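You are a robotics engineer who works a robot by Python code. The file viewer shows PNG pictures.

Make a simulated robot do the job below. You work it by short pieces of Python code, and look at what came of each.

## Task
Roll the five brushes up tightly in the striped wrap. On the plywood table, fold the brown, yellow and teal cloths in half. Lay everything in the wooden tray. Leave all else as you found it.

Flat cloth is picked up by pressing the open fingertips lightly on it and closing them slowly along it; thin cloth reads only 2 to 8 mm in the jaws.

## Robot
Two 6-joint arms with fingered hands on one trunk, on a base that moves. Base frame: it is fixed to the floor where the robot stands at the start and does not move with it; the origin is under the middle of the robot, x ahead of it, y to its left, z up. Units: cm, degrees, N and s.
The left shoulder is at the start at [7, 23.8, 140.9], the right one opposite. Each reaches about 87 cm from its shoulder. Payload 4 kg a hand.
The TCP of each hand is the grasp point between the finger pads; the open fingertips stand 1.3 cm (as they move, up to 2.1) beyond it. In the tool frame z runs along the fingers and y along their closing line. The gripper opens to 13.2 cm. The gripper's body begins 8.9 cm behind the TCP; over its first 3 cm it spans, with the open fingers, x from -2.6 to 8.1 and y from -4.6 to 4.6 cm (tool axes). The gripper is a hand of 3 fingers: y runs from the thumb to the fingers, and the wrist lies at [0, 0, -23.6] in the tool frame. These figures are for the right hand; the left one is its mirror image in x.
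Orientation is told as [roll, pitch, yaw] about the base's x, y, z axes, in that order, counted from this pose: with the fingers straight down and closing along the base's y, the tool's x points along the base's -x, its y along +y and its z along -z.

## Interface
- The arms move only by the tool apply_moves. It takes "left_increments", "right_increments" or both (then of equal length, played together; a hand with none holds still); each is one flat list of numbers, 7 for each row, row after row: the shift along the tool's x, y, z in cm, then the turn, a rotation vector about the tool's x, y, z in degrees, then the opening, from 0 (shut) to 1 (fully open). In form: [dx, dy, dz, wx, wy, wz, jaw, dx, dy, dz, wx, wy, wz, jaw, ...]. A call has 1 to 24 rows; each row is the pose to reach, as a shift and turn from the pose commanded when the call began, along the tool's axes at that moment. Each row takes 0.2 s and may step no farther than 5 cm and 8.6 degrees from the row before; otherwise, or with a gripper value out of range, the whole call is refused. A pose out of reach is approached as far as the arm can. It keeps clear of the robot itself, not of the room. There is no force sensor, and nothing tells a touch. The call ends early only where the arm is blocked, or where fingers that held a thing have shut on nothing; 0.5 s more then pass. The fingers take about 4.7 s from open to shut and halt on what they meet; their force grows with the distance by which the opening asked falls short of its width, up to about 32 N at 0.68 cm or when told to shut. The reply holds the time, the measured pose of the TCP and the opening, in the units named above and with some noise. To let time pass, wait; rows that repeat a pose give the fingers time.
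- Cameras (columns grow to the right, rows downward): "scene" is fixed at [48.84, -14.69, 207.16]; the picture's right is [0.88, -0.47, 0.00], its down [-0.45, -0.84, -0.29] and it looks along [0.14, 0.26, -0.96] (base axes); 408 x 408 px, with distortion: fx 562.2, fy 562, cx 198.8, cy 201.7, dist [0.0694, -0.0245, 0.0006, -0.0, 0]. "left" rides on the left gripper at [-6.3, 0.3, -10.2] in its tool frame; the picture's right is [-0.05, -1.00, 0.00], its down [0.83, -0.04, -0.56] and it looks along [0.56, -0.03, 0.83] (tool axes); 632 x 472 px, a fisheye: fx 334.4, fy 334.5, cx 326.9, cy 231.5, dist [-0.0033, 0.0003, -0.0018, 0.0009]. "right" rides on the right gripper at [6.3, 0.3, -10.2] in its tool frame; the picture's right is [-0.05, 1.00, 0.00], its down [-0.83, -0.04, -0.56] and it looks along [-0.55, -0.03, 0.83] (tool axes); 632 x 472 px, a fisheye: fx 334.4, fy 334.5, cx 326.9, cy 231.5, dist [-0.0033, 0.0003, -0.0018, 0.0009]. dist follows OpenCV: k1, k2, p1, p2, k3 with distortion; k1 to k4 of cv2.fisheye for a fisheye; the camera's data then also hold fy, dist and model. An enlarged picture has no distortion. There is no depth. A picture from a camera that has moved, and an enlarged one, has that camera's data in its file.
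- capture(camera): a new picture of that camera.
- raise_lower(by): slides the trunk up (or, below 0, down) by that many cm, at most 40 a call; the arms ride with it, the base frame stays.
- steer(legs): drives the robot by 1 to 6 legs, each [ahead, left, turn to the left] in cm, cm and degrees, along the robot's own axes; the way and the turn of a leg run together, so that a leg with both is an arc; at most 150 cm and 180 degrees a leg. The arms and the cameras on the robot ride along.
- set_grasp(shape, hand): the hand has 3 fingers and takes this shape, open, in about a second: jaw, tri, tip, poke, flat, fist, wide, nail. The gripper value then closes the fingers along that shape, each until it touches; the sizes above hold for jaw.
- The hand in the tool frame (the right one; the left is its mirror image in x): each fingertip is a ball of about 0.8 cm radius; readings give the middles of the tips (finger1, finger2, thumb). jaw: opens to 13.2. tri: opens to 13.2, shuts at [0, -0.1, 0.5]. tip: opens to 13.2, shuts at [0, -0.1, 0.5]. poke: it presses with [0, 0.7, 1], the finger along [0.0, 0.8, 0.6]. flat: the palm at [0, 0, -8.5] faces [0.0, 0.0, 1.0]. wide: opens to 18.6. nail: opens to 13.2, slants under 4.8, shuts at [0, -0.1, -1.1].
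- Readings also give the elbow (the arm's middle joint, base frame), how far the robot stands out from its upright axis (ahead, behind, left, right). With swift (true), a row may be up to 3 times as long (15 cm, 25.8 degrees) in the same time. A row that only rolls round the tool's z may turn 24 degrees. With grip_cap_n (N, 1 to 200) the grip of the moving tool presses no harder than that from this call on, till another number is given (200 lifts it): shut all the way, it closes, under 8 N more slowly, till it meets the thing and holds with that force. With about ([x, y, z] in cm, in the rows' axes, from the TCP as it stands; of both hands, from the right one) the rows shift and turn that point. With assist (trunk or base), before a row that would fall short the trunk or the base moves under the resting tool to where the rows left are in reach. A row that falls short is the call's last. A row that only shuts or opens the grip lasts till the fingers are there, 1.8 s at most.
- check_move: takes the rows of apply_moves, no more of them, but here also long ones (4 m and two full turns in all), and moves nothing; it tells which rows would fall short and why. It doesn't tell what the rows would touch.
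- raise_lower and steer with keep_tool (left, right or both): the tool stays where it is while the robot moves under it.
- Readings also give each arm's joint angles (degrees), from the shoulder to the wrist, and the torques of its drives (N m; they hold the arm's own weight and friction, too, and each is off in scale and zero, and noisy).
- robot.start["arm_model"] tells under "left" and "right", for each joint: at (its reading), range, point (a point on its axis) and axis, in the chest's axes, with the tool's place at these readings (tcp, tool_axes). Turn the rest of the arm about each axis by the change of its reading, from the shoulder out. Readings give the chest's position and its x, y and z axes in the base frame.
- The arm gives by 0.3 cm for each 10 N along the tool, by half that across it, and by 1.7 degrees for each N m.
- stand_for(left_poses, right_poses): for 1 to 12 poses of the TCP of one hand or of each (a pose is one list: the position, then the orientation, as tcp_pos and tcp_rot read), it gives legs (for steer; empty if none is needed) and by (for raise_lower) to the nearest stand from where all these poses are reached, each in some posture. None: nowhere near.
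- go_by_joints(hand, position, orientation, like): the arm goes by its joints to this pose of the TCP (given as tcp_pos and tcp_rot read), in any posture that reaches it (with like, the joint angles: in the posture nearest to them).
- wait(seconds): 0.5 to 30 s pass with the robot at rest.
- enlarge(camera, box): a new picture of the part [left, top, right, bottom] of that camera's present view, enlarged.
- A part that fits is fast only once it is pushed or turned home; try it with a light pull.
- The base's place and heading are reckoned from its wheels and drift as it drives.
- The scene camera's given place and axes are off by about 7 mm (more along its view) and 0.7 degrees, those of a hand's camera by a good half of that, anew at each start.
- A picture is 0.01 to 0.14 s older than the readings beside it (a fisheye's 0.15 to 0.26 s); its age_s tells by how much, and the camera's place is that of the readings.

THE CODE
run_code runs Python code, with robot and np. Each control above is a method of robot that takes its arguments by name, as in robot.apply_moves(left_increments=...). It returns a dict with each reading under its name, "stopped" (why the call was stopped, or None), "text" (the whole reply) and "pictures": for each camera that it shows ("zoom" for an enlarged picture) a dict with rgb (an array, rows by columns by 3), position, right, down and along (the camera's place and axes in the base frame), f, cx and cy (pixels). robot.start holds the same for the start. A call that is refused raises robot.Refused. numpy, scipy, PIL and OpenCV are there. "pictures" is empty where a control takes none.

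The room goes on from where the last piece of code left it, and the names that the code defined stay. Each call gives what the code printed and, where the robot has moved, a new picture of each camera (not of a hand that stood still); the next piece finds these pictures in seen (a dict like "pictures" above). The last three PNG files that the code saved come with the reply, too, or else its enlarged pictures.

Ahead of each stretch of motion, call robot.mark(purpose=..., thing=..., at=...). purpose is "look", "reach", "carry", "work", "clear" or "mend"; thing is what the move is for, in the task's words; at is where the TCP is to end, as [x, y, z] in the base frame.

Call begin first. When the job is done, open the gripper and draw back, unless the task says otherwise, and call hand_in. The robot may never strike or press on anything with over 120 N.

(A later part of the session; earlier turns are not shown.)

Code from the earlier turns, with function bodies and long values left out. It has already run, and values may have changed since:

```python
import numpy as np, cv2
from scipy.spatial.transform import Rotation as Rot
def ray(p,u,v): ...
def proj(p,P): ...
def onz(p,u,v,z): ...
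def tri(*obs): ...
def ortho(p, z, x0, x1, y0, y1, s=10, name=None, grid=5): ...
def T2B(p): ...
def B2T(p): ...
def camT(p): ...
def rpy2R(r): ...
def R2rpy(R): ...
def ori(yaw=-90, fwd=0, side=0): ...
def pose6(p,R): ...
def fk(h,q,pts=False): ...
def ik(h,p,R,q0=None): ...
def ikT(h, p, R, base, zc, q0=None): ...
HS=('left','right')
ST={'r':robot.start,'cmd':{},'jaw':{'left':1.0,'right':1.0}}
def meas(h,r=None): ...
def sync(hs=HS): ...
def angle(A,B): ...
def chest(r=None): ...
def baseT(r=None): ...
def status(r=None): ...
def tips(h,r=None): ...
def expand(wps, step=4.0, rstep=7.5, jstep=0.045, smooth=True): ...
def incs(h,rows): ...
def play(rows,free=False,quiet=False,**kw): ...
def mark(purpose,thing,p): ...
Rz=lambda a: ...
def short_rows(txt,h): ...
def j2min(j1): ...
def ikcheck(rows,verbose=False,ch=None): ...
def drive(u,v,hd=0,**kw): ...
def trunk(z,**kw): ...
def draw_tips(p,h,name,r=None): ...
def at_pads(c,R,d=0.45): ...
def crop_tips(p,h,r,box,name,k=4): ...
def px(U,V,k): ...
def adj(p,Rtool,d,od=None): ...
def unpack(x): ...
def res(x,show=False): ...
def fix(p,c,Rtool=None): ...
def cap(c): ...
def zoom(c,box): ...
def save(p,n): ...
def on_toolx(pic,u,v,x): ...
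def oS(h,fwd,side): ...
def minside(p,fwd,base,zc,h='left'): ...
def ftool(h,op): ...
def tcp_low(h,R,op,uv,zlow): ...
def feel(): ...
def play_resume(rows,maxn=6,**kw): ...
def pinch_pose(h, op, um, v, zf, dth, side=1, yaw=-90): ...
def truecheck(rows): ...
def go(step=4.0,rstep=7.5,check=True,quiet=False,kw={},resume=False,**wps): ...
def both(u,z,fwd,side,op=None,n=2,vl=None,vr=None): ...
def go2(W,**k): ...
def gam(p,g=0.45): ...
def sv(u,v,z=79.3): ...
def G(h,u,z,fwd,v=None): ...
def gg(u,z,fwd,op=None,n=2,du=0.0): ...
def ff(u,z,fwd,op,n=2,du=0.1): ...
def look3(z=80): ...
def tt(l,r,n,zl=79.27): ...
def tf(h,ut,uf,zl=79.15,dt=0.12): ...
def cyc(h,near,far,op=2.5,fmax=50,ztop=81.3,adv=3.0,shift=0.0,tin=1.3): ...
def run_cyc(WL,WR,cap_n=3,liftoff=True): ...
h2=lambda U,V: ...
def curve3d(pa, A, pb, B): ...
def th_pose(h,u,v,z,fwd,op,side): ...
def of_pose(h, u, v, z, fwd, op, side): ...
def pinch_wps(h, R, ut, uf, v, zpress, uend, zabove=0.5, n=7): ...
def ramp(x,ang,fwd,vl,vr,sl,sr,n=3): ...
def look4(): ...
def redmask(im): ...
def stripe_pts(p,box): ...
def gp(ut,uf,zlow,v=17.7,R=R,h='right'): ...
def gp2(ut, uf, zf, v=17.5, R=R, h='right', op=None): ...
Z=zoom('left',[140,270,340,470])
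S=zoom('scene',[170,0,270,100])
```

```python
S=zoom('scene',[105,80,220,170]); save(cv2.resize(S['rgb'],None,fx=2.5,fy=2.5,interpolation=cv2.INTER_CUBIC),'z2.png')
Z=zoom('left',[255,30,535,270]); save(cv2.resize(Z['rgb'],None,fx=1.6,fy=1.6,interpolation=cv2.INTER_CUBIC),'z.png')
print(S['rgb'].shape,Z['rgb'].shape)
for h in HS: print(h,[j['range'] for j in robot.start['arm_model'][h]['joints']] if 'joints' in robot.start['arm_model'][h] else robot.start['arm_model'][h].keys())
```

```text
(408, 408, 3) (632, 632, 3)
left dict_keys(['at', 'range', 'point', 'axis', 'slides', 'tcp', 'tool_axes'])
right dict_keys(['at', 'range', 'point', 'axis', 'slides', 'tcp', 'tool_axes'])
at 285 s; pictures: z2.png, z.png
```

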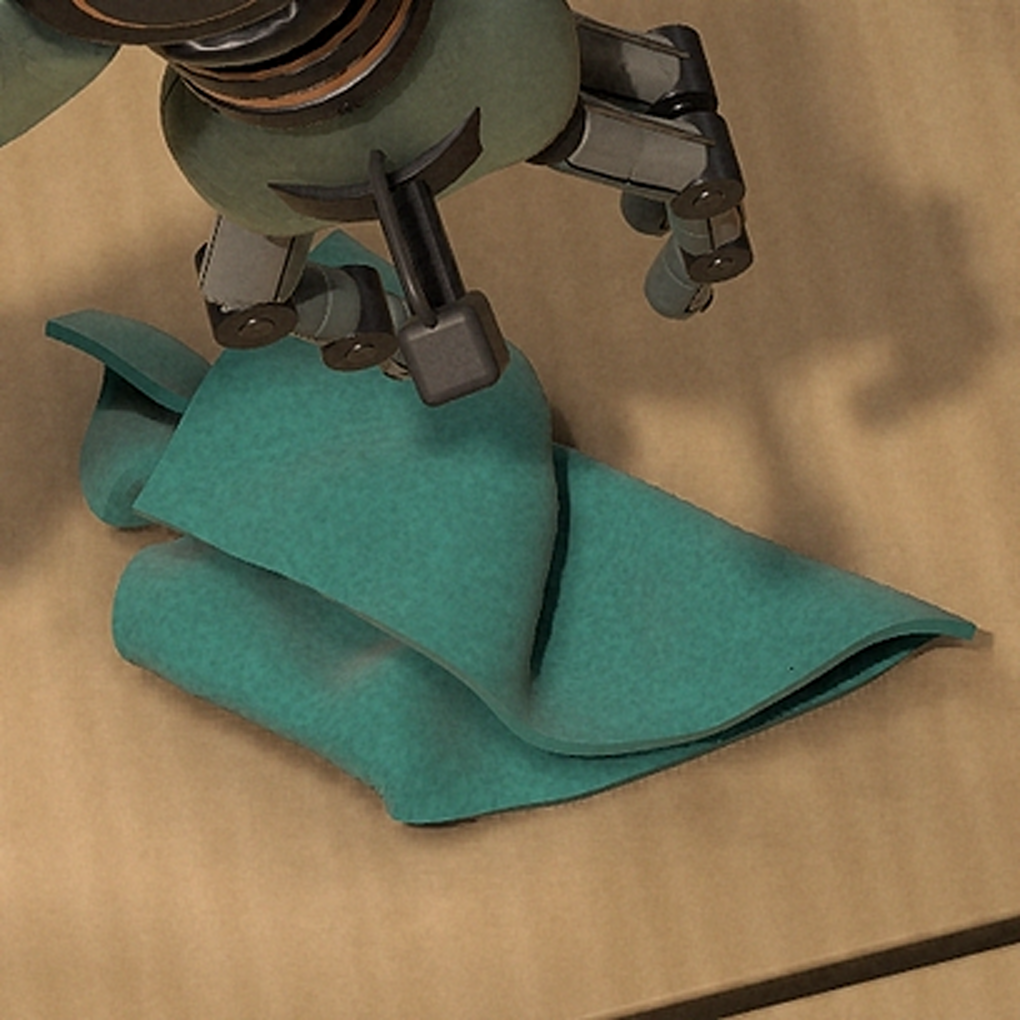

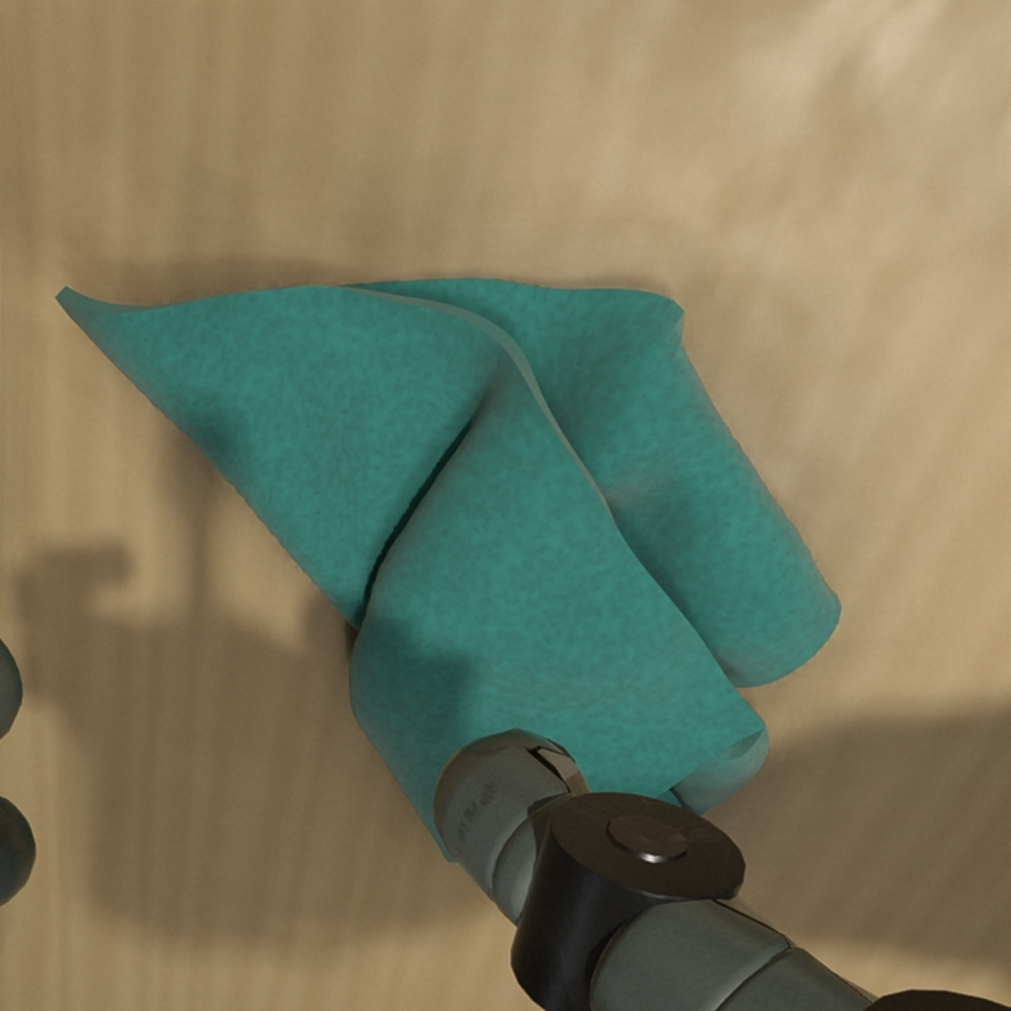

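```python
def T2(a,b,ka=2.5,kb=1.6,pa=None,pb=None):
    P,e=tri((pa or S,(a[0]+.5)/ka-.5,(a[1]+.5)/ka-.5),(pb or Z,(b[0]+.5)/kb-.5,(b[1]+.5)/kb-.5)); return P.round(2),e
print('A',T2((975,628),(58,296))); print('B',T2((133,506),(763,727))); print('bend',T2((398,820),(683,312))); print('notch',T2((560,447),(360,628)))
def curveM(pa,A,pb,B,ka=1,kb=1,zr=(77.5,90)):
    A=(np.array(A,float)+.5)/ka-.5; B=(np.array(B,float)+.5)/kb-.5; out=[]
    Bd=np.concatenate([np.linspace(B[i],B[i+1],40) for i in range(len(B)-1)])
    for a in A:
        o,d=ray(pa,*a); zs=np.linspace(zr[0],zr[1],500); P=o+((zs-o[2])/d[2])[:,None]*d; uv=proj(pb,P)
        dd=np.linalg.norm(uv[:,None]-Bd[None],axis=2).min(1); i=dd.argmin(); out.append(np.r_[P[i],dd[i]])
    return np.array(out).round(2)
print(curveM(S,[(133,506),(200,535),(290,574),(380,622),(450,668),(510,722),(560,742),(650,740),(730,715),(810,668),(880,627),(930,620)],Z,[(763,727),(700,645),(630,550),(600,495),(545,405),(510,355),(470,322),(400,300),(330,287),(230,295),(130,310),(58,296)],2.5,1.6))
for h in HS: print(h,robot.start['arm_model'][h]['range'])
```

```text
A (array([68.03, 48.36, 80.46]), [0.03, 0.03])
B (array([46.92, 57.18, 82.18]), [0.07, 0.07])
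bend (array([51.57, 47.68, 79.22]), [0.12, 0.12])
notch (array([58.67, 57.66, 78.11]), [0.04, 0.04])
[[46.92 57.31 81.76  0.6 ]
 [48.48 55.82 82.13  0.7 ]
 [50.55 53.87 82.56  0.14]
 [52.53 51.77 82.81  0.19]
 [54.02 50.19 82.36  0.62]
 [55.26 49.13 80.31  0.13]
 [56.43 48.38 79.88  0.13]
 [58.8  47.86 79.7   0.17]
 [61.02 47.75 80.31  0.25]
 [63.35 48.07 81.36  0.7 ]
 [65.38 48.38 82.16  0.23]
 [66.74 48.27 82.03  0.21]]
left [[-66.0, 170.0], [-23.0, 147.0], [0.0, 0.0], [2.0, 144.0], [-164.0, 164.0], [-115.0, 115.0], [-172.0, 172.0]]
right [[-66.0, 170.0], [-23.0, 147.0], [0.0, 0.0], [2.0, 144.0], [-164.0, 164.0], [-115.0, 115.0], [-172.0, 172.0]]
at 285 s; pictures: none, as the robot has not moved
```

```python
def oA(h,az,fwd,side): return Rot.from_euler('z',az,degrees=True).as_matrix()@oS(h,fwd,side)
def okq(h,p,R,base,zc):
    q,e,el=ikT(h,p,R,base,zc); m=min(q[1]-j2min(q[0]),115-abs(q[5]),q[3]-8)
    return (m if e<0.1 else -50-e),q.round(0),el.round(0)
def best_stand(P,us,vs,hs,zs,top=6):
    out=[]
    for u in us:
      for v in vs:
        for hd in hs:
          for z in zs:
            m=1e9
            for h,p,R in P:
                m=min(m,okq(h,p,R,(u,v,hd),z)[0])
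                if m<-6: break
            out.append((round(float(m),1),u,v,hd,z))
    out.sort(reverse=True); return out[:top]
P=[('left',(48.3,56.8,82.3),oA('left',25,30,12)),('right',(64.7,49.5,81.2),oA('right',95,30,0))]
import time; t=time.time()
print(best_stand(P,[0,4],[26,30,34,38],[15,22,30],[133,139],10),time.time()-t)
```

```text
[(-7.5, 0, 34, 15, 139), (-7.7, 4, 30, 22, 139), (-7.9, 4, 34, 15, 139), (-7.9, 0, 30, 22, 139), (-8.9, 4, 26, 30, 139), (-9.3, 0, 26, 30, 139), (-11.2, 0, 34, 15, 133), (-11.3, 0, 30, 22, 133), (-11.6, 4, 30, 22, 133), (-12.3, 4, 34, 15, 133)] 1.007246494293213
at 285 s; pictures: none, as the robot has not moved
```

```python
for b,z in [((0,34,15),139),((4,30,22),139),((4,26,30),139)]:
    print(b,[okq(h,p,R,b,z) for h,p,R in P])
for (azl,fl,sl,azr,fr,sr) in [(25,30,22,95,38,0),(10,30,15,95,38,0),(10,30,22,85,38,0),(25,25,25,90,35,0)]:
    P=[('left',(48.3,56.8,82.3),oA('left',azl,fl,sl)),('right',(64.7,49.5,81.2),oA('right',azr,fr,sr))]
    print((azl,fl,sl,azr,fr,sr),best_stand(P,[-4,0,4],[26,30,34,38,42],[8,15,22,30],[133,139,145],4))
```

```text
(0, 34, 15) [(np.float64(-7.526913498793199), array([ -1., -18.,   0.,  85., -10., -53.,   5.]), array([  5.,  50., 108.])), (-54.68826428854137, array([ 50.,  -9.,   0.,  11.,  28., -52., -88.]), array([ 37.,  25., 121.]))]
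(4, 30, 22) [(np.float64(-7.747603359870276), array([ -3., -18.,   0.,  87.,  -5., -54.,  -4.]), array([  6.,  46., 108.])), (-51.35855882520737, array([ 49.,  -7.,   0.,  11.,  30., -51., -85.]), array([ 42.,  24., 121.]))]
(4, 26, 30) [(np.float64(-8.873916552881461), array([  3., -19.,   0.,  79.,  -3., -54., -11.]), array([  8.,  43., 109.])), (-50.44492179652607, array([ 49.,  -3.,   0.,  11.,  33., -50., -82.]), array([ 44.,  23., 120.]))]
(25, 30, 22, 95, 38, 0) [(2.8, 4, 26, 22, 133), (-3.5, 4, 34, 15, 133), (-3.6, 4, 30, 22, 133), (-5.4, 4, 26, 30, 133)]
(10, 30, 15, 95, 38, 0) [(2.8, 4, 26, 22, 133), (-2.6, 4, 34, 15, 133), (-3.1, 4, 30, 22, 133), (-5.2, 4, 26, 30, 133)]
(10, 30, 22, 85, 38, 0) [(5.7, 4, 26, 22, 133), (3.7, 4, 38, 8, 133), (3.6, 4, 30, 15, 133), (3.4, 4, 30, 22, 139)]
(25, 25, 25, 90, 35, 0) [(6.1, 4, 26, 22, 133), (5.6, 4, 30, 15, 133), (0.0, 4, 38, 8, 133), (-0.0, 4, 34, 15, 133)]
at 285 s; pictures: none, as the robot has not moved
```

```python
mark('reach','teal cloth',(47,56.3,86.5))
drive(4.2,27.5,20)
RL=oA('left',20,28,22); RR=oA('right',90,35,0)
go(left=[((46.6,56.6,87.0),RL,3.5)],right=[((64.7,46.5,86.0),RR,3.8)])
save(np.hstack([zoom('left',[170,60,490,400])['rgb'],zoom('right',[170,60,490,400])['rgb']]),'z1.png'); print(tips('left'),tips('right'))
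```

```text
t 286.8 stopped None base [ 4.36 27.53 19.9 ] chest z 133.1
  left p [45.38 69.46 98.95] err [0. 0. 0.] ang 0.0 open 4.9 q [  19.    4.    0.  111.    4. -115.    1.]
  right p [61.17 29.46 88.61] err [0. 0. 0.] ang 0.0 open 5.02 q [  20.   -6.    0.   90.    0. -105.    2.]
t 289.2 stopped None base [ 4.37 27.54 19.9 ] chest z 133.1
  left p [46.57 56.64 86.93] err [-0.03  0.04 -0.07] ang 0.2 open 3.43 q [ -4.  -5.   0. 109.  18. -79.  -7.]
  right p [64.75 46.53 86.05] err [0.05 0.03 0.05] ang 0.4 open 3.62 q [ 33.  -9.   0.  58.  24. -76. -69.]
[[49.03 56.14 88.04]
 [48.77 58.43 87.28]
 [44.6  55.75 85.28]] [[63.58 49.05 87.13]
 [65.93 49.11 87.06]
 [64.73 44.53 84.08]]
at 289 s; pictures: scene, right, left, z1.png
```

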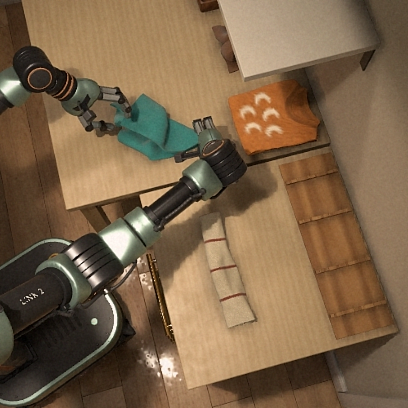

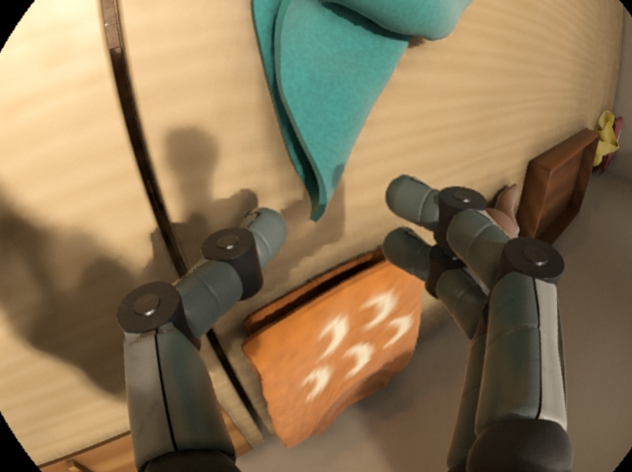

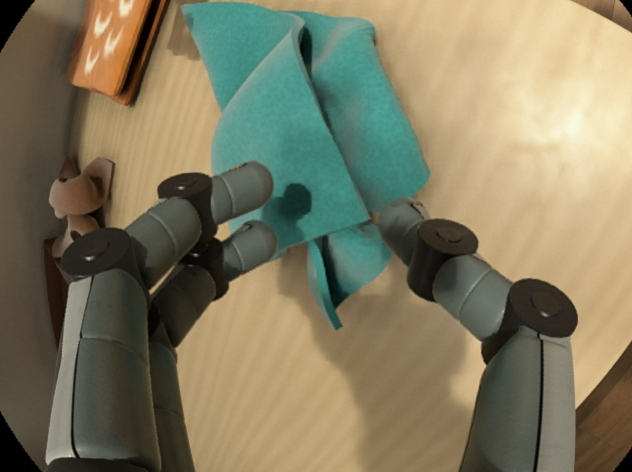

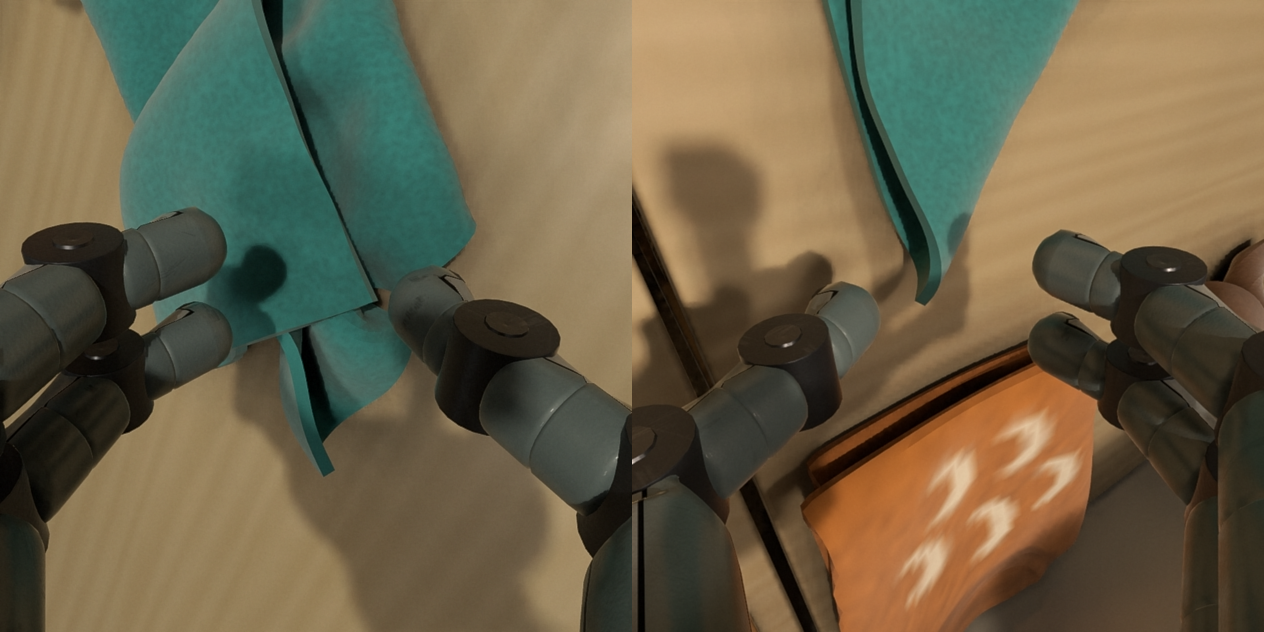

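```python
ZL=zoom('left',[170,60,490,400]); ZR=zoom('right',[170,60,490,400]); Lf=cap('left')
s=lambda a,k:((a[0]+.5)/k-.5,(a[1]+.5)/k-.5)
print('B',tri((S,*s((133,506),2.5)),(ZL,377,301)),tri((S,*s((133,506),2.5)),(Z,*s((763,727),1.6)),(ZL,377,301)))
print('A',tri((S,*s((975,628),2.5)),(ZR,292,301)),tri((S,*s((975,628),2.5)),(Z,*s((58,296),1.6)),(ZR,292,301)))
print(curveM(ZL,[(377,301),(355,250),(335,205),(310,150),(285,95),(265,45)],Z,[(763,727),(700,645),(630,550),(600,495),(545,405),(510,355),(470,322)],1,1.6))
print(curveM(ZL,[(377,301),(330,318),(285,335),(245,348)],S,[(133,506),(185,415),(225,350),(335,232)],1,2.5))
print('A top edge',curveM(ZR,[(300,290),(307,260),(292,215),(270,165),(245,110),(230,60),(230,5)],S,[(975,628),(930,620),(880,627),(810,668),(730,715),(650,740)],1,2.5))
print('A low edge',curveM(ZR,[(272,245),(245,170),(220,90),(195,10)],S,[(965,636),(930,650),(850,690),(720,748),(600,790)],1,2.5))
```

```text
B (array([46.86, 57.55, 81.11]), [0.08, 0.08]) (array([46.78, 57.41, 81.6 ]), [0.14, 0.11, 0.11])
A (array([68.  , 48.71, 80.34]), [0.27, 0.27]) (array([67.87, 48.45, 80.72]), [0.23, 0.13, 0.34])
[[46.8  57.47 81.16  0.27]
 [48.1  56.29 81.23  0.19]
 [49.22 55.24 81.41  0.2 ]
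 [50.51 53.98 81.76  0.24]
 [51.73 52.77 82.13  0.07]
 [52.62 51.7  82.59  0.27]]
[[46.82 57.49 81.08  2.39]
 [47.93 58.61 81.48  0.16]
 [49.11 59.84 81.71  0.07]
 [50.27 60.94 81.93  0.27]]
A top edge [[66.43 48.28 82.11  0.1 ]
 [63.93 47.02 84.56  0.03]
 [62.31 46.31 85.14  0.09]
 [61.36 46.35 84.29  0.11]
 [60.53 46.92 82.28  0.23]
 [59.63 47.74 80.16  0.23]
 [58.21 46.32 83.29  5.66]]
A low edge [[61.06 43.85 88.5   0.04]
 [60.35 44.26 87.12  0.13]
 [59.33 44.62 85.84  0.12]
 [58.24 45.56 83.19  0.09]]
at 289 s; pictures: 474_zoom.png, 475_zoom.png
```

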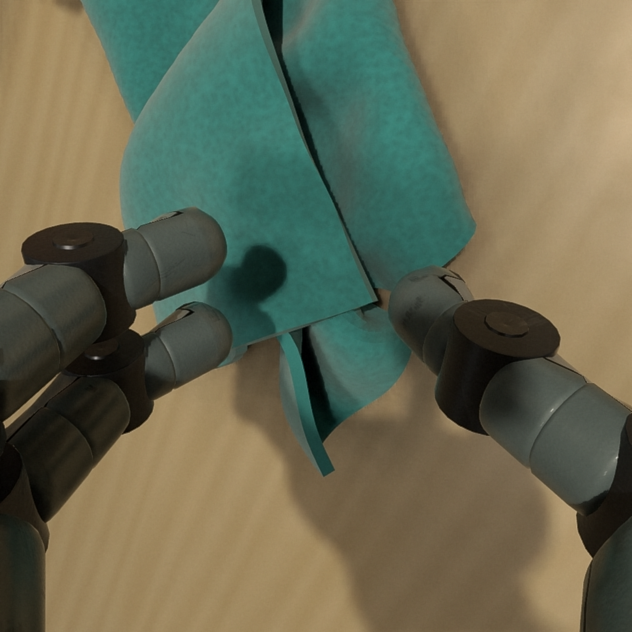

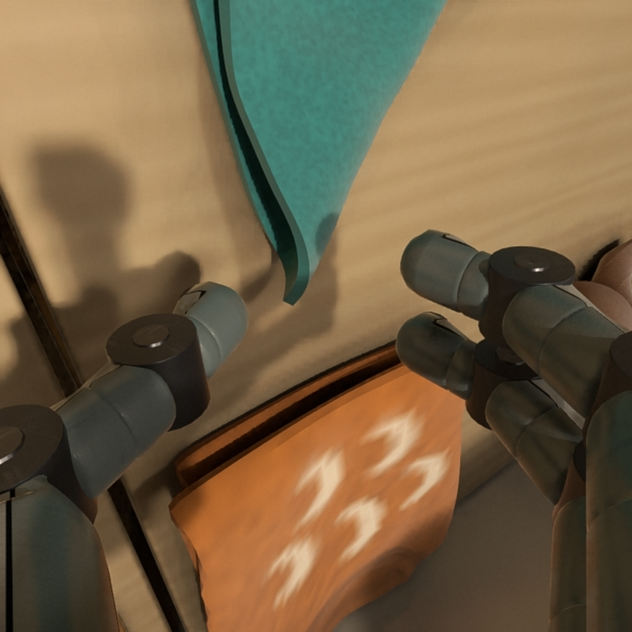

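```python
print('A top edge',curveM(ZR,[(297,298),(307,260),(292,215),(270,165),(245,110),(230,60),(230,5)],Z,[(58,296),(90,303),(130,310),(230,295),(330,287),(400,300),(470,322)],1,1.6))
def overlay(p,pts,name,k=1,col=(255,0,0)):
    im=np.ascontiguousarray(cv2.resize(p['rgb'],None,fx=k,fy=k,interpolation=cv2.INTER_CUBIC))
    for i,(x,y) in enumerate(proj(p,pts)):
        c=(int((x+.5)*k),int((y+.5)*k)); cv2.circle(im,c,3,col,-1); cv2.putText(im,str(i),(c[0]+4,c[1]-4),0,0.45,(255,255,255),1)
    if name: save(im,name)
    return im
ZR2=zoom('right',[240,70,400,230])
overlay(ZR2,[(68.03,48.36,80.46),(66.74,48.27,82.03),(65.38,48.38,82.16),(63.35,48.07,81.36),(61.02,47.75,80.31),(65,48.3,78.3),(63,48.1,78.3)],'z.png',1.5);
```

```text
A top edge [[66.86 48.29 81.86  0.13]
 [65.19 48.37 82.51  0.14]
 [63.69 48.09 82.26  0.46]
 [62.29 47.88 81.61  0.3 ]
 [60.87 47.72 80.76  0.21]
 [59.63 47.74 80.16  0.55]
 [58.32 47.89 80.26  0.5 ]]
at 289 s; pictures: z.png
```

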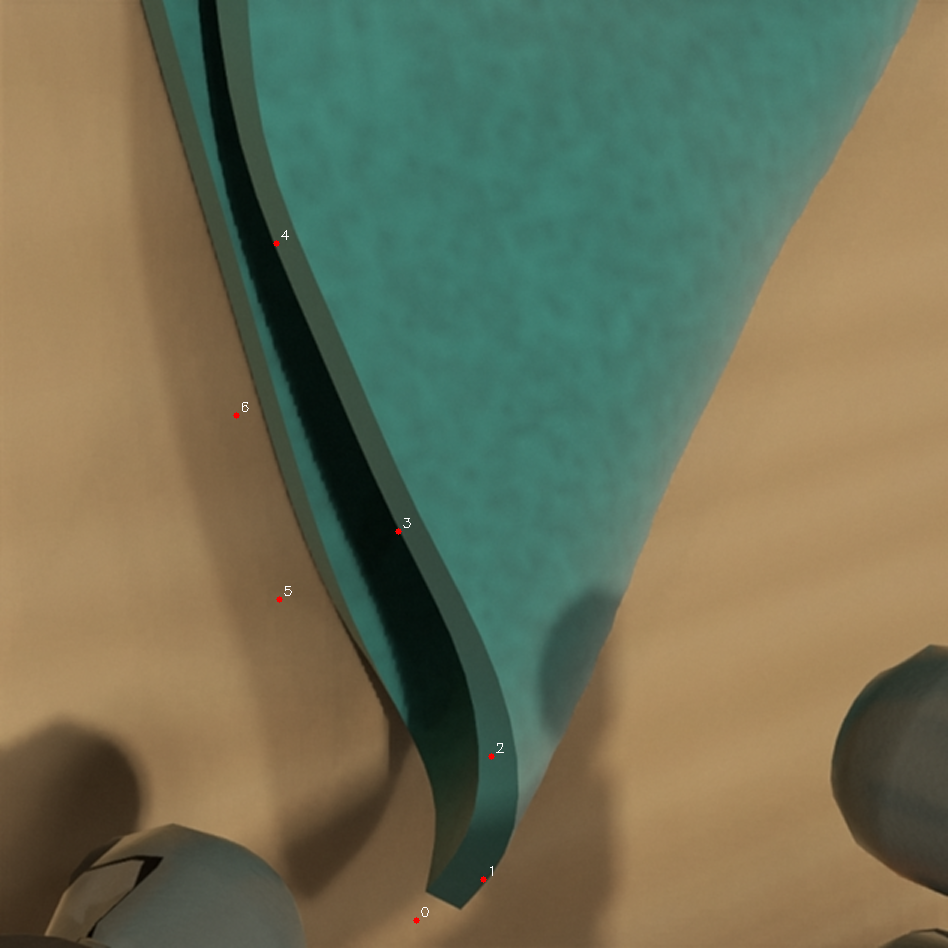

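```python
def fpose(h,R,F,op,rows=2):
    f=ftool(h,max(op,0.2))@R.T; return (np.array(F,float)-f[:2].mean(0),R,op,rows)
def tpose(h,R,T,op,rows=2):
    f=ftool(h,max(op,0.2))@R.T; return (np.array(T,float)-f[2],R,op,rows)
RL=oA('left',12,29,21); RR=oA('right',90,35,0)
FL=np.array([50.15,57.45,82.7]); FR=np.array([64.6,50.7,82.0])
mark('reach','teal cloth',(49.2,57.4,82.6))
go2([(fpose('left',RL,FL+[-0.3,0,2.0],3.4,3),fpose('right',RR,FR+[0,-0.3,2.6],3.6,3)),
     (fpose('left',RL,FL,3.3,3),fpose('right',RR,FR+[0,0.5,0.8],3.3,3))])
save(np.hstack([zoom('left',[220,90,450,320])['rgb'],zoom('right',[220,90,450,320])['rgb']]),'z1.png'); print(tips('left'),tips('right'))
```

```text
t 290.8 stopped None base [ 4.37 27.54 19.9 ] chest z 133.1
  left p [47.79 57.16 81.99] err [0.01 0.02 0.05] ang 0.3 open 3.29 q [ -1.  -2.   0.  97.  24. -72. -17.]
  right p [64.61 48.9  81.86] err [0.01 0.01 0.03] ang 0.4 open 3.24 q [ 38. -10.   0.  41.  25. -65. -72.]
[[50.08 56.29 83.11]
 [50.2  58.65 82.41]
 [45.89 56.62 80.49]] [[63.43 51.28 82.7 ]
 [65.83 51.2  82.85]
 [64.58 47.   80.08]]
at 291 s; pictures: scene, right, left, z1.png
```

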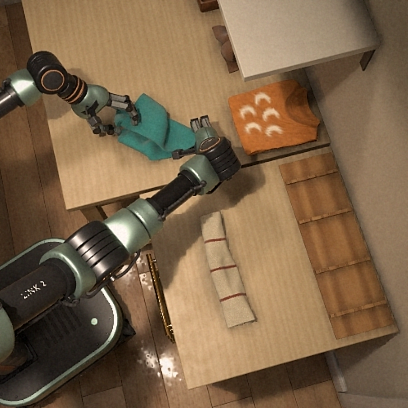

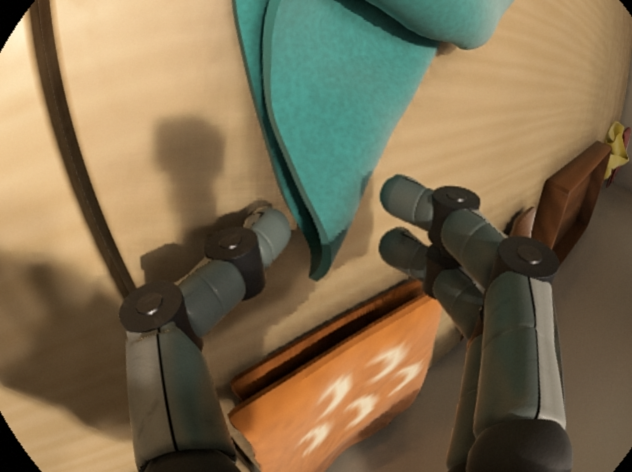

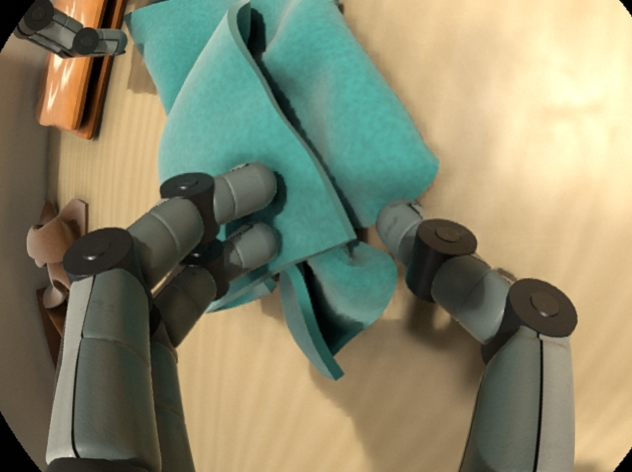

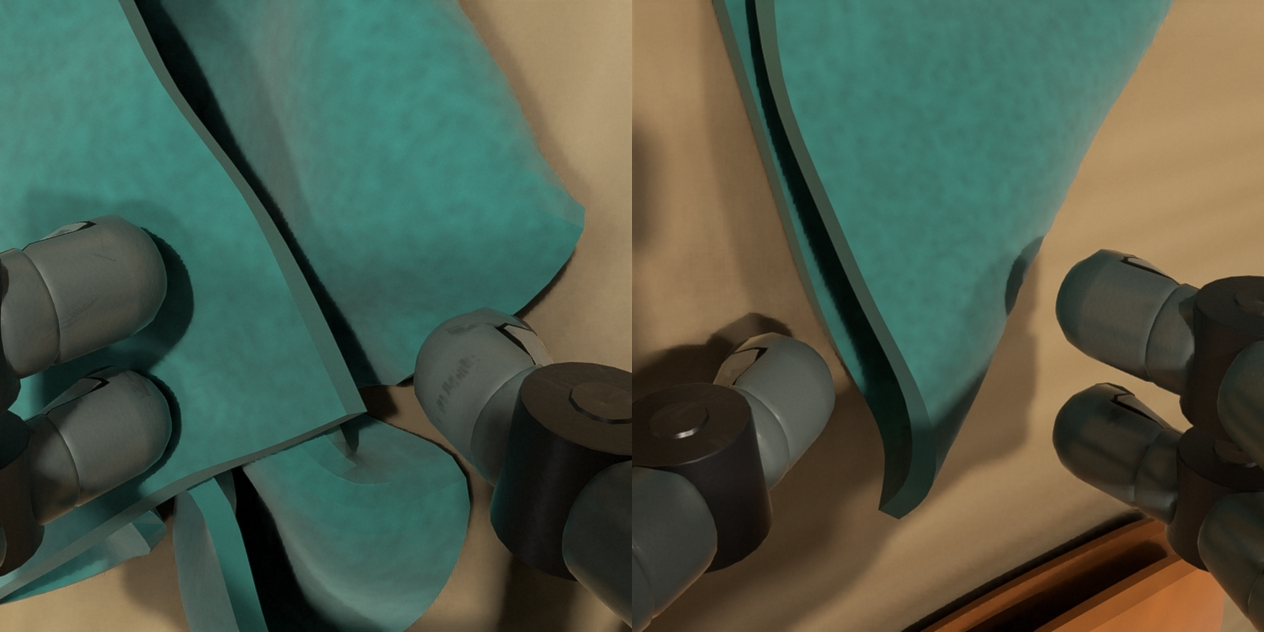

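```python
ZL=zoom('left',[220,90,450,320]); S2=zoom('scene',[100,85,160,145]); save(cv2.resize(S2['rgb'],None,fx=2,fy=2,interpolation=cv2.INTER_CUBIC),'z2.png')
for z in (80,80.5,81,81.5): print(z,onz(ZL,365,411,z).round(2), (proj(S2,onz(ZL,365,411,z))*2).round(0))
```

```text
80 [47.39 57.9  80.  ] [[301. 543.]]
80.5 [47.21 57.73 80.5 ] [[290. 542.]]
81 [47.03 57.57 81.  ] [[278. 541.]]
81.5 [46.86 57.4  81.5 ] [[267. 540.]]
at 291 s; pictures: z2.png
```

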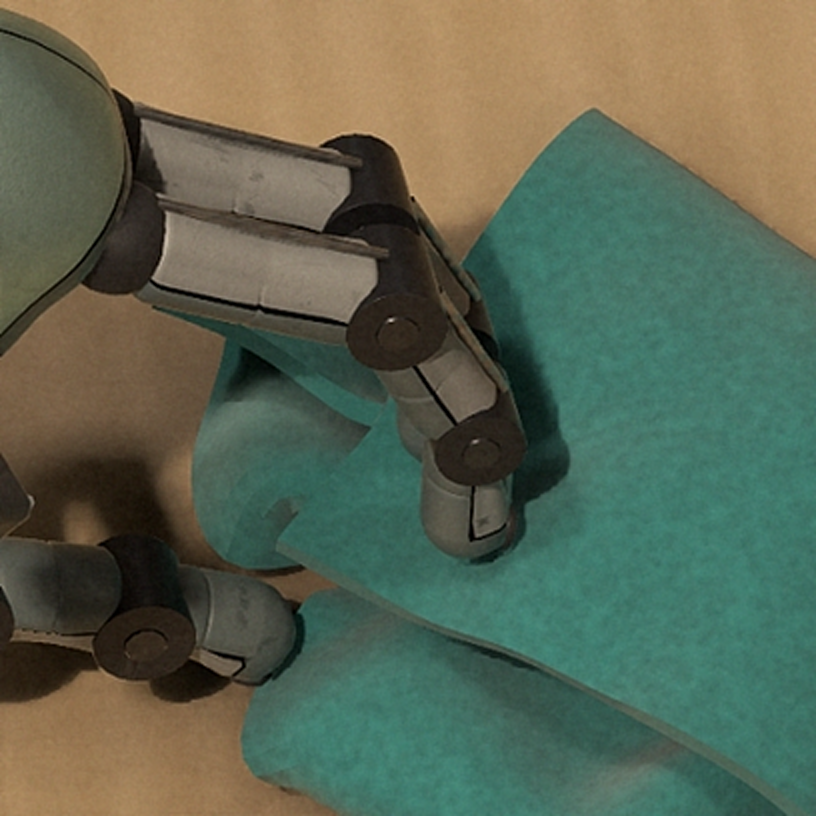

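```python
R36=oA('left',12,36,20); R38=oA('left',12,38,20)
go2([(fpose('left',R36,FL,3.0,2),fpose('right',RR,FR+[0,0.6,0.55],2.6,2)),
     (fpose('left',R38,FL+[0.2,0,-0.15],2.1,3),fpose('right',RR,FR+[0,0.5,0.3],1.8,3)),
     (fpose('left',R38,FL+[0.2,0,-0.05],1.1,3),fpose('right',RR,FR+[0,0.2,0.1],1.0,3)),
     (fpose('left',R36,FL+[0.1,0,0.2],0.0,3),fpose('right',RR,FR,0.0,3)),((None,None,0,2),(None,None,0,2))],kw=dict(grip_cap_n=9),resume=True)
save(np.hstack([zoom('left',[220,90,450,320])['rgb'],zoom('right',[220,90,450,320])['rgb']]),'z1.png'); print(tips('left'),tips('right'))
```

```text
t 293.9 stopped None base [ 4.37 27.54 19.9 ] chest z 133.1
  left p [49.2  57.48 82.77] err [-0.02  0.06 -0.  ] ang 0.3 open 0.79 q [ -3.  -2.   0.  98.  26. -64. -20.]
  right p [64.64 49.67 81.85] err [ 0.04  0.01 -0.07] ang 0.4 open 0.0 q [ 39. -11.   0.  39.  25. -64. -72.]
[[50.08 56.41 83.47]
 [50.27 58.72 82.73]
 [48.8  57.42 82.17]] [[63.39 50.56 81.55]
 [65.81 50.51 81.63]
 [64.6  49.18 80.77]]
at 294 s; pictures: scene, right, left, z1.png
```

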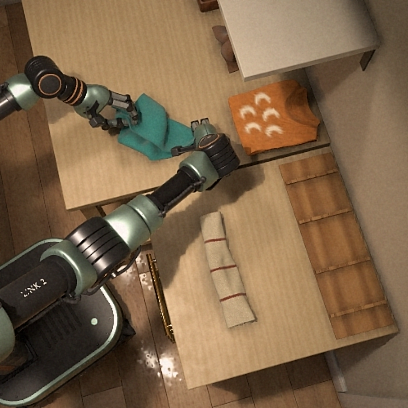

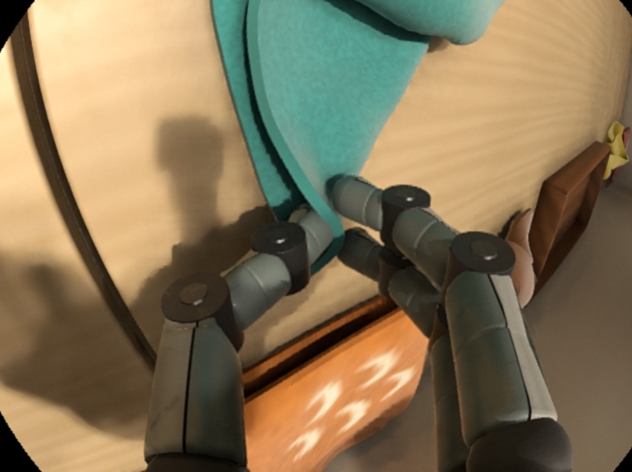

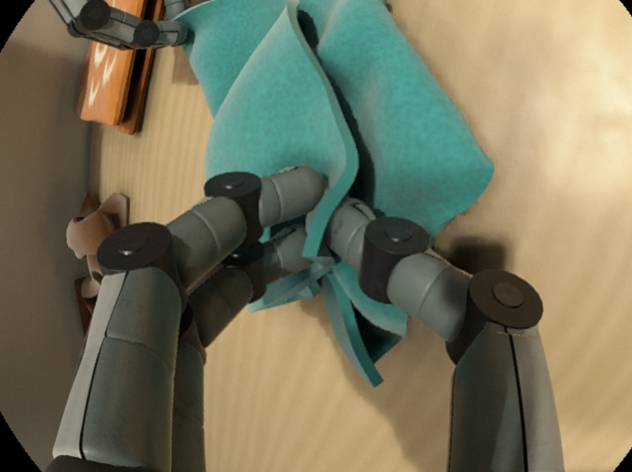

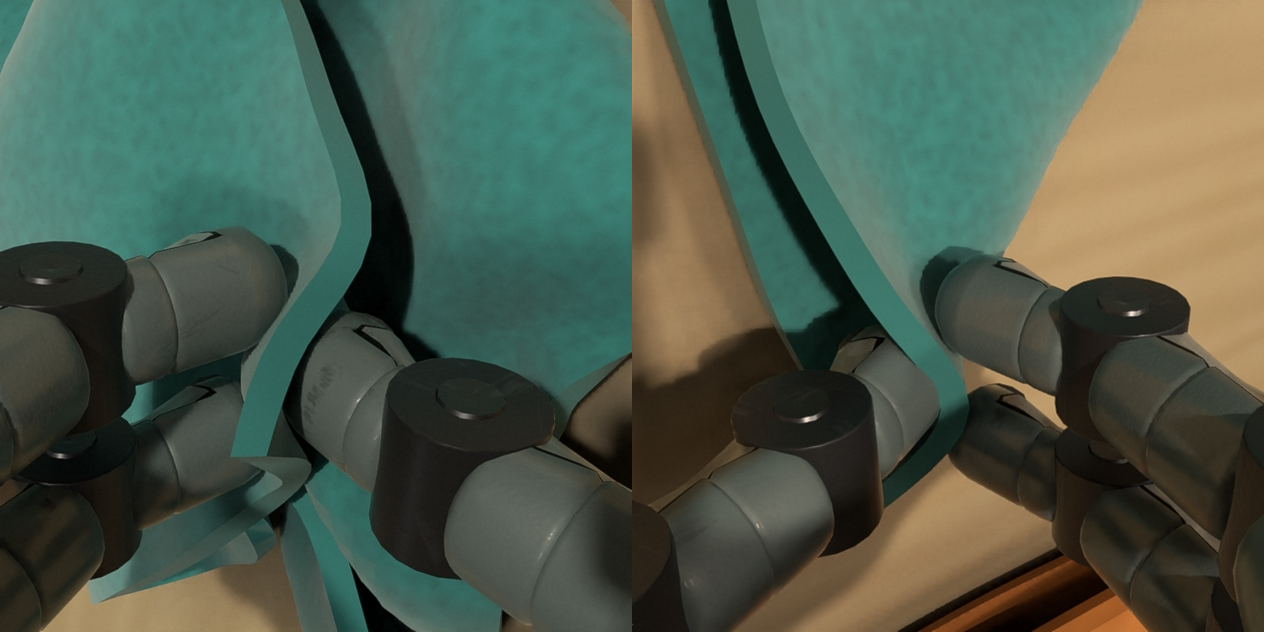

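```python
def rel(h,a,l,z,fwd,side,az=0,b=None):
    b=baseT() if b is None else b; Rb=Rot.from_euler('z',b[2],degrees=True).as_matrix()
    return np.array([b[0],b[1],0])+Rb@np.array([a,l if h=='left' else -l,z]), Rb@oA(h,az,fwd,side)
mark('work','teal cloth',(48,58,106))
trunk(141)
pl,Rl=rel('left',48,10.0,105.5,25,22); pr,Rr_=rel('right',48,10.0,105.5,25,16)
pm=np.array([61.5,42.5,99.5]); 
go2([(((47.2,55.5,99.5),oA('left',16,28,22),None,5),(pm,oA('right',58,30,8),None,5)),((pl,Rl,None,5),(pr,Rr_,None,5))],kw=dict(grip_cap_n=9),resume=True,step=3)
```

```text
t 295.4 stopped None base [ 4.37 27.54 19.9 ] chest z 140.97
  left p [49.22 57.47 90.6 ] err [0. 0. 0.] ang 0.0 open 0.65 q [ -3.  -2.   0.  98.  26. -64. -20.]
  right p [64.72 49.7  89.72] err [0. 0. 0.] ang 0.0 open 0.0 q [ 39. -11.   0.  38.  25. -64. -72.]
left hand would fall short: row 7, 8, 9, 10 (row 7: the arm would meet the robot's body; short by 0.7 cm and 0.0 degrees; no clear posture reaches the last pose from here; it does with the base -7.1 cm ahead and -7.1 to the left; it does with the tool turned by [-10.0, -11.0, -1.0] degrees about the base axes; with assist the robot looks for a place from which the rows are in reach)
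right hand would fall short: row 3, 4, 5, 6, 7, 8, 9, 10 (row 3: the arm would meet the robot's body; short by 1.0 cm and 2.0 degrees; no clear posture reaches the last pose from here; it does with the base 7.1 cm ahead and 7.1 to the left; it does with the tool turned by [7.0, 11.0, 7.0] degrees about the base axes; with assist the robot looks for a place from which the rows are in reach)
left fingertips at the last pose, as now bent (base frame): [[57.7, 40.5, 106.0], [57.8, 42.8, 105.2], [56.2, 41.5, 105.0]]
right fingertips at the last pose, as now bent (base frame): [[59.6, 23.2, 105.6], [60.2, 20.9, 105.0], [58.6, 21.9, 104.8]]
  IK left 7 [ 46.54  54.17 103.1 ] 0.0 [  1. -12.   0. 119.  12. -96.  -6.]
  IK left 8 [ 46.32  53.73 104.3 ] 0.0 [  1. -14.   0. 121.   9. -99.  -5.]
  IK left 9 [ 46.1   53.28 105.5 ] 0.0 [   2.  -17.    0.  123.    7. -101.   -5.]
  IK right 2 [62.79 45.38 95.59] 0.0 [ 25. -12.   0.  73.  16. -80. -49.]
  IK right 3 [62.14 43.94 97.54] 0.0 [ 22. -13.   0.  81.  13. -84. -42.]
  IK right 4 [61.5 42.5 99.5] 0.0 [ 20. -13.   0.  88.  11. -88. -36.]
  IK right 5 [ 59.78  40.9  100.7 ] 0.0 [ 16. -15.   0.  96.   8. -91. -30.]
  IK right 6 [ 58.06  39.29 101.9 ] 0.0 [ 12. -16.   0. 104.   5. -94. -24.]
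  IK right 7 [ 56.34  37.69 103.1 ] 0.0 [  8. -19.   0. 111.   2. -96. -19.]
  IK right 8 [ 54.62  36.08 104.3 ] 0.0 [  4. -21.   0. 117.  -2. -98. -14.]
  IK right 9 [ 52.9   34.48 105.5 ] 0.36 [   2.  -23.    0.  123.   -5. -101.  -10.]
Traceback (most recent call last):
  File "code136", line 8, in <module>
    go2([(((47.2,55.5,99.5),oA('left',16,28,22),None,5),(pm,oA('right',58,30,8),None,5)),((pl,Rl,None,5),(pr,Rr_,None,5))],kw=dict(grip_cap_n=9),resume=True,step=3)
    ~~~^^^^^^^^^^^^^^^^^^^^^^^^^^^^^^^^^^^^^^^^^^^^^^^^^^^^^^^^^^^^^^^^^^^^^^^^^^^^^^^^^^^^^^^^^^^^^^^^^^^^^^^^^^^^^^^^^^^^^^^^^^^^^^^^^^^^^^^^^^^^^^^^^^^^^^^^^^^^^
  File "code66", line 6, in go2
    def go2(W,**k): go(left=[w[0] for w in W],right=[w[1] for w in W],**k)
                    ~~^^^^^^^^^^^^^^^^^^^^^^^^^^^^^^^^^^^^^^^^^^^^^^^^^^^^
  File "code58", line 13, in go
    ikcheck(rows); raise RuntimeError('out of reach')
                   ^^^^^^^^^^^^^^^^^^^^^^^^^^^^^^^^^^
RuntimeError: out of reach
at 295 s; pictures: scene, right, left
```

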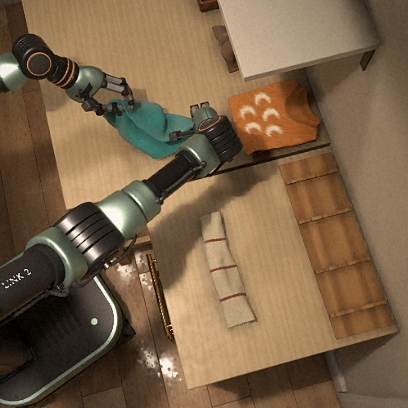

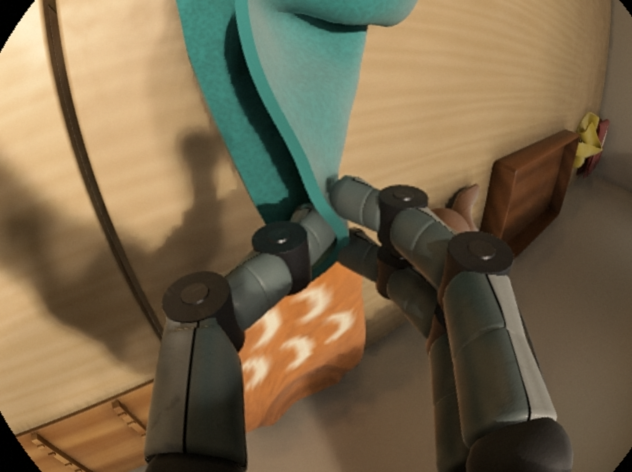

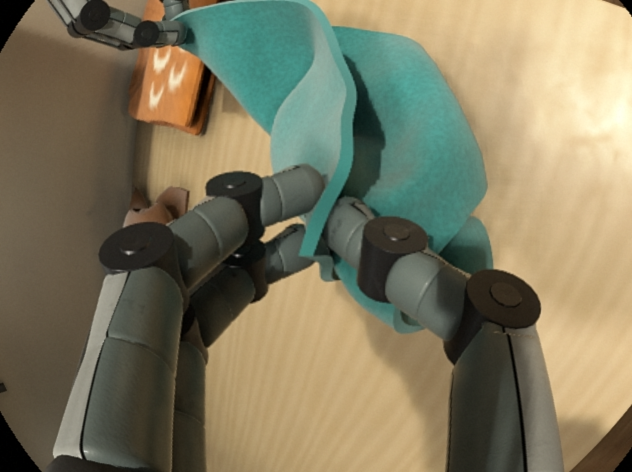

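```python
def autoside(h,p,az,fwd,smin=0,base=None,zc=None,marg=1.0):
    base=tuple(baseT()) if base is None else base; zc=ST['r']['chest position'][2] if zc is None else zc
    for s in np.arange(smin,50,1.0):
        R=oA(h,az,fwd,s); q,e,el=ikT(h,p,R,base,zc)
        if e<0.1 and q[1]>=j2min(q[0])+marg: return R,s,q
    return None,None,q
def aw(h,p,az,fwd,smin=0,op=None,rows=2,**k):
    R,s,q=autoside(h,p,az,fwd,smin,**k); print(h[0],np.round(p,1),'az',az,'fwd',fwd,'side',s,q.round(0))
    if R is None: raise RuntimeError('no pose')
    return (np.array(p,float),R,op,rows)
pl,_=rel('left',58,10.2,105.5,0,0); pr,_=rel('right',58,10.2,105.5,0,0)
W=[(aw('left',(51.5,57.3,96),15,30,20,rows=4),aw('right',(64.6,45,95.5),66,30,5,rows=4)),
   (aw('left',(53.5,57.1,101),18,24,20,rows=4),aw('right',(63.7,41,101),42,24,10,rows=4)),
   (aw('left',pl,20,18,20,rows=4),aw('right',pr,20,18,15,rows=4))]
```

```text
l [51.5 57.3 96. ] az 15 fwd 30 side 20.0 [  5.  -5.   0. 101.  18. -79. -10.]
r [64.6 45.  95.5] az 66 fwd 30 side 7.0 [ 29. -11.   0.  67.  15. -79. -44.]
l [ 53.5  57.1 101. ] az 18 fwd 24 side 20.0 [ 14.  -8.   0. 100.  13. -91.  -3.]
r [ 63.7  41.  101. ] az 42 fwd 24 side 16.0 [ 26. -10.   0.  83.  14. -92. -20.]
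l [ 55.4  56.9 105.5] az 20 fwd 18 side 21.0 [  23.   -9.    0.   97.   12. -102.    3.]
r [ 62.4  37.7 105.5] az 20 fwd 18 side 21.0 [  23.   -9.    0.   97.   12. -102.    3.]
at 295 s; pictures: none, as the robot has not moved
```

```python
go2(W,kw=dict(grip_cap_n=9),resume=True,step=3)
drive(-4,58,0)
S=zoom('scene',[90,20,250,180]); save(cv2.resize(S['rgb'],None,fx=2,fy=2,interpolation=cv2.INTER_CUBIC),'z2.png')
```

```text
left hand would fall short: row 9, 10, 11, 12 (row 9: the arm would meet the robot's body; short by 0.3 cm and 0.0 degrees; another posture of the arm reaches the last pose; with assist the robot looks for a place from which the rows are in reach)
left fingertips at the last pose, as now bent (base frame): [[67.6, 42.0, 105.9], [67.6, 44.2, 105.0], [66.0, 43.0, 105.1]]
right fingertips at the last pose, as now bent (base frame): [[69.5, 24.3, 105.6], [70.1, 22.1, 104.8], [68.5, 23.0, 104.8]]
Traceback (most recent call last):
  File "code138", line 1, in <module>
    go2(W,kw=dict(grip_cap_n=9),resume=True,step=3)
    ~~~^^^^^^^^^^^^^^^^^^^^^^^^^^^^^^^^^^^^^^^^^^^^
  File "code66", line 6, in go2
    def go2(W,**k): go(left=[w[0] for w in W],right=[w[1] for w in W],**k)
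                    ~~^^^^^^^^^^^^^^^^^^^^^^^^^^^^^^^^^^^^^^^^^^^^^^^^^^^^
  File "code58", line 13, in go
    ikcheck(rows); raise RuntimeError('out of reach')
                   ^^^^^^^^^^^^^^^^^^^^^^^^^^^^^^^^^^
RuntimeError: out of reach
at 299 s; pictures: scene
```

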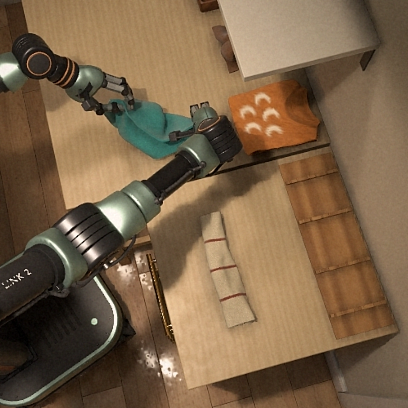

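```python
W=[(aw('left',(51.5,57.3,96),15,30,21,rows=4,marg=3),aw('right',(64.6,45,95.5),66,30,5,rows=4,marg=2)),
   (aw('left',(53.5,57.1,101),18,24,22,rows=4,marg=3),aw('right',(63.7,41,101),42,24,10,rows=4,marg=2)),
   (aw('left',pl,20,18,24,rows=4,marg=3),aw('right',pr,20,18,15,rows=4,marg=2))]
go2(W,kw=dict(grip_cap_n=9),resume=True,step=3)
drive(-4,58,0)
S=zoom('scene',[90,20,250,180]); save(cv2.resize(S['rgb'],None,fx=2,fy=2,interpolation=cv2.INTER_CUBIC),'z2.png')
```

```text
l [51.5 57.3 96. ] az 15 fwd 30 side 21.0 [  5.  -5.   0. 100.  20. -79. -10.]
r [64.6 45.  95.5] az 66 fwd 30 side 9.0 [ 30. -10.   0.  65.  18. -80. -45.]
l [ 53.5  57.1 101. ] az 18 fwd 24 side 22.0 [ 14.  -7.   0. 100.  16. -91.  -3.]
r [ 63.7  41.  101. ] az 42 fwd 24 side 17.0 [ 26.  -9.   0.  83.  15. -92. -20.]
l [ 55.4  56.9 105.5] az 20 fwd 18 side 24.0 [  23.   -7.    0.   96.   17. -101.    4.]
r [ 62.4  37.7 105.5] az 20 fwd 18 side 23.0 [  23.   -8.    0.   96.   15. -101.    4.]
t 306.2 stopped None base [ 4.37 27.54 19.9 ] chest z 140.97
  left p [ 55.39  56.78 105.59] err [-0.05 -0.09  0.09] ang 0.3 open 0.55 q [  23.   -8.    0.   98.   16. -102.    4.]
  right p [ 62.37  37.56 105.52] err [-0.01 -0.13  0.02] ang 0.4 open 0.0 q [  23.   -7.    0.   98.   16. -102.    4.]
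t 308.9 stopped None base [-3.88 58.39 -0.5 ] chest z 140.96
  left p [ 54.17  67.8  105.59] err [0. 0. 0.] ang 0.0 open 0.55 q [  23.   -8.    0.   98.   16. -102.    4.]
  right p [ 53.75  47.36 105.56] err [0. 0. 0.] ang 0.0 open 0.0 q [  23.   -7.    0.   98.   16. -102.    4.]
at 309 s; pictures: scene, right, left, z2.png
```

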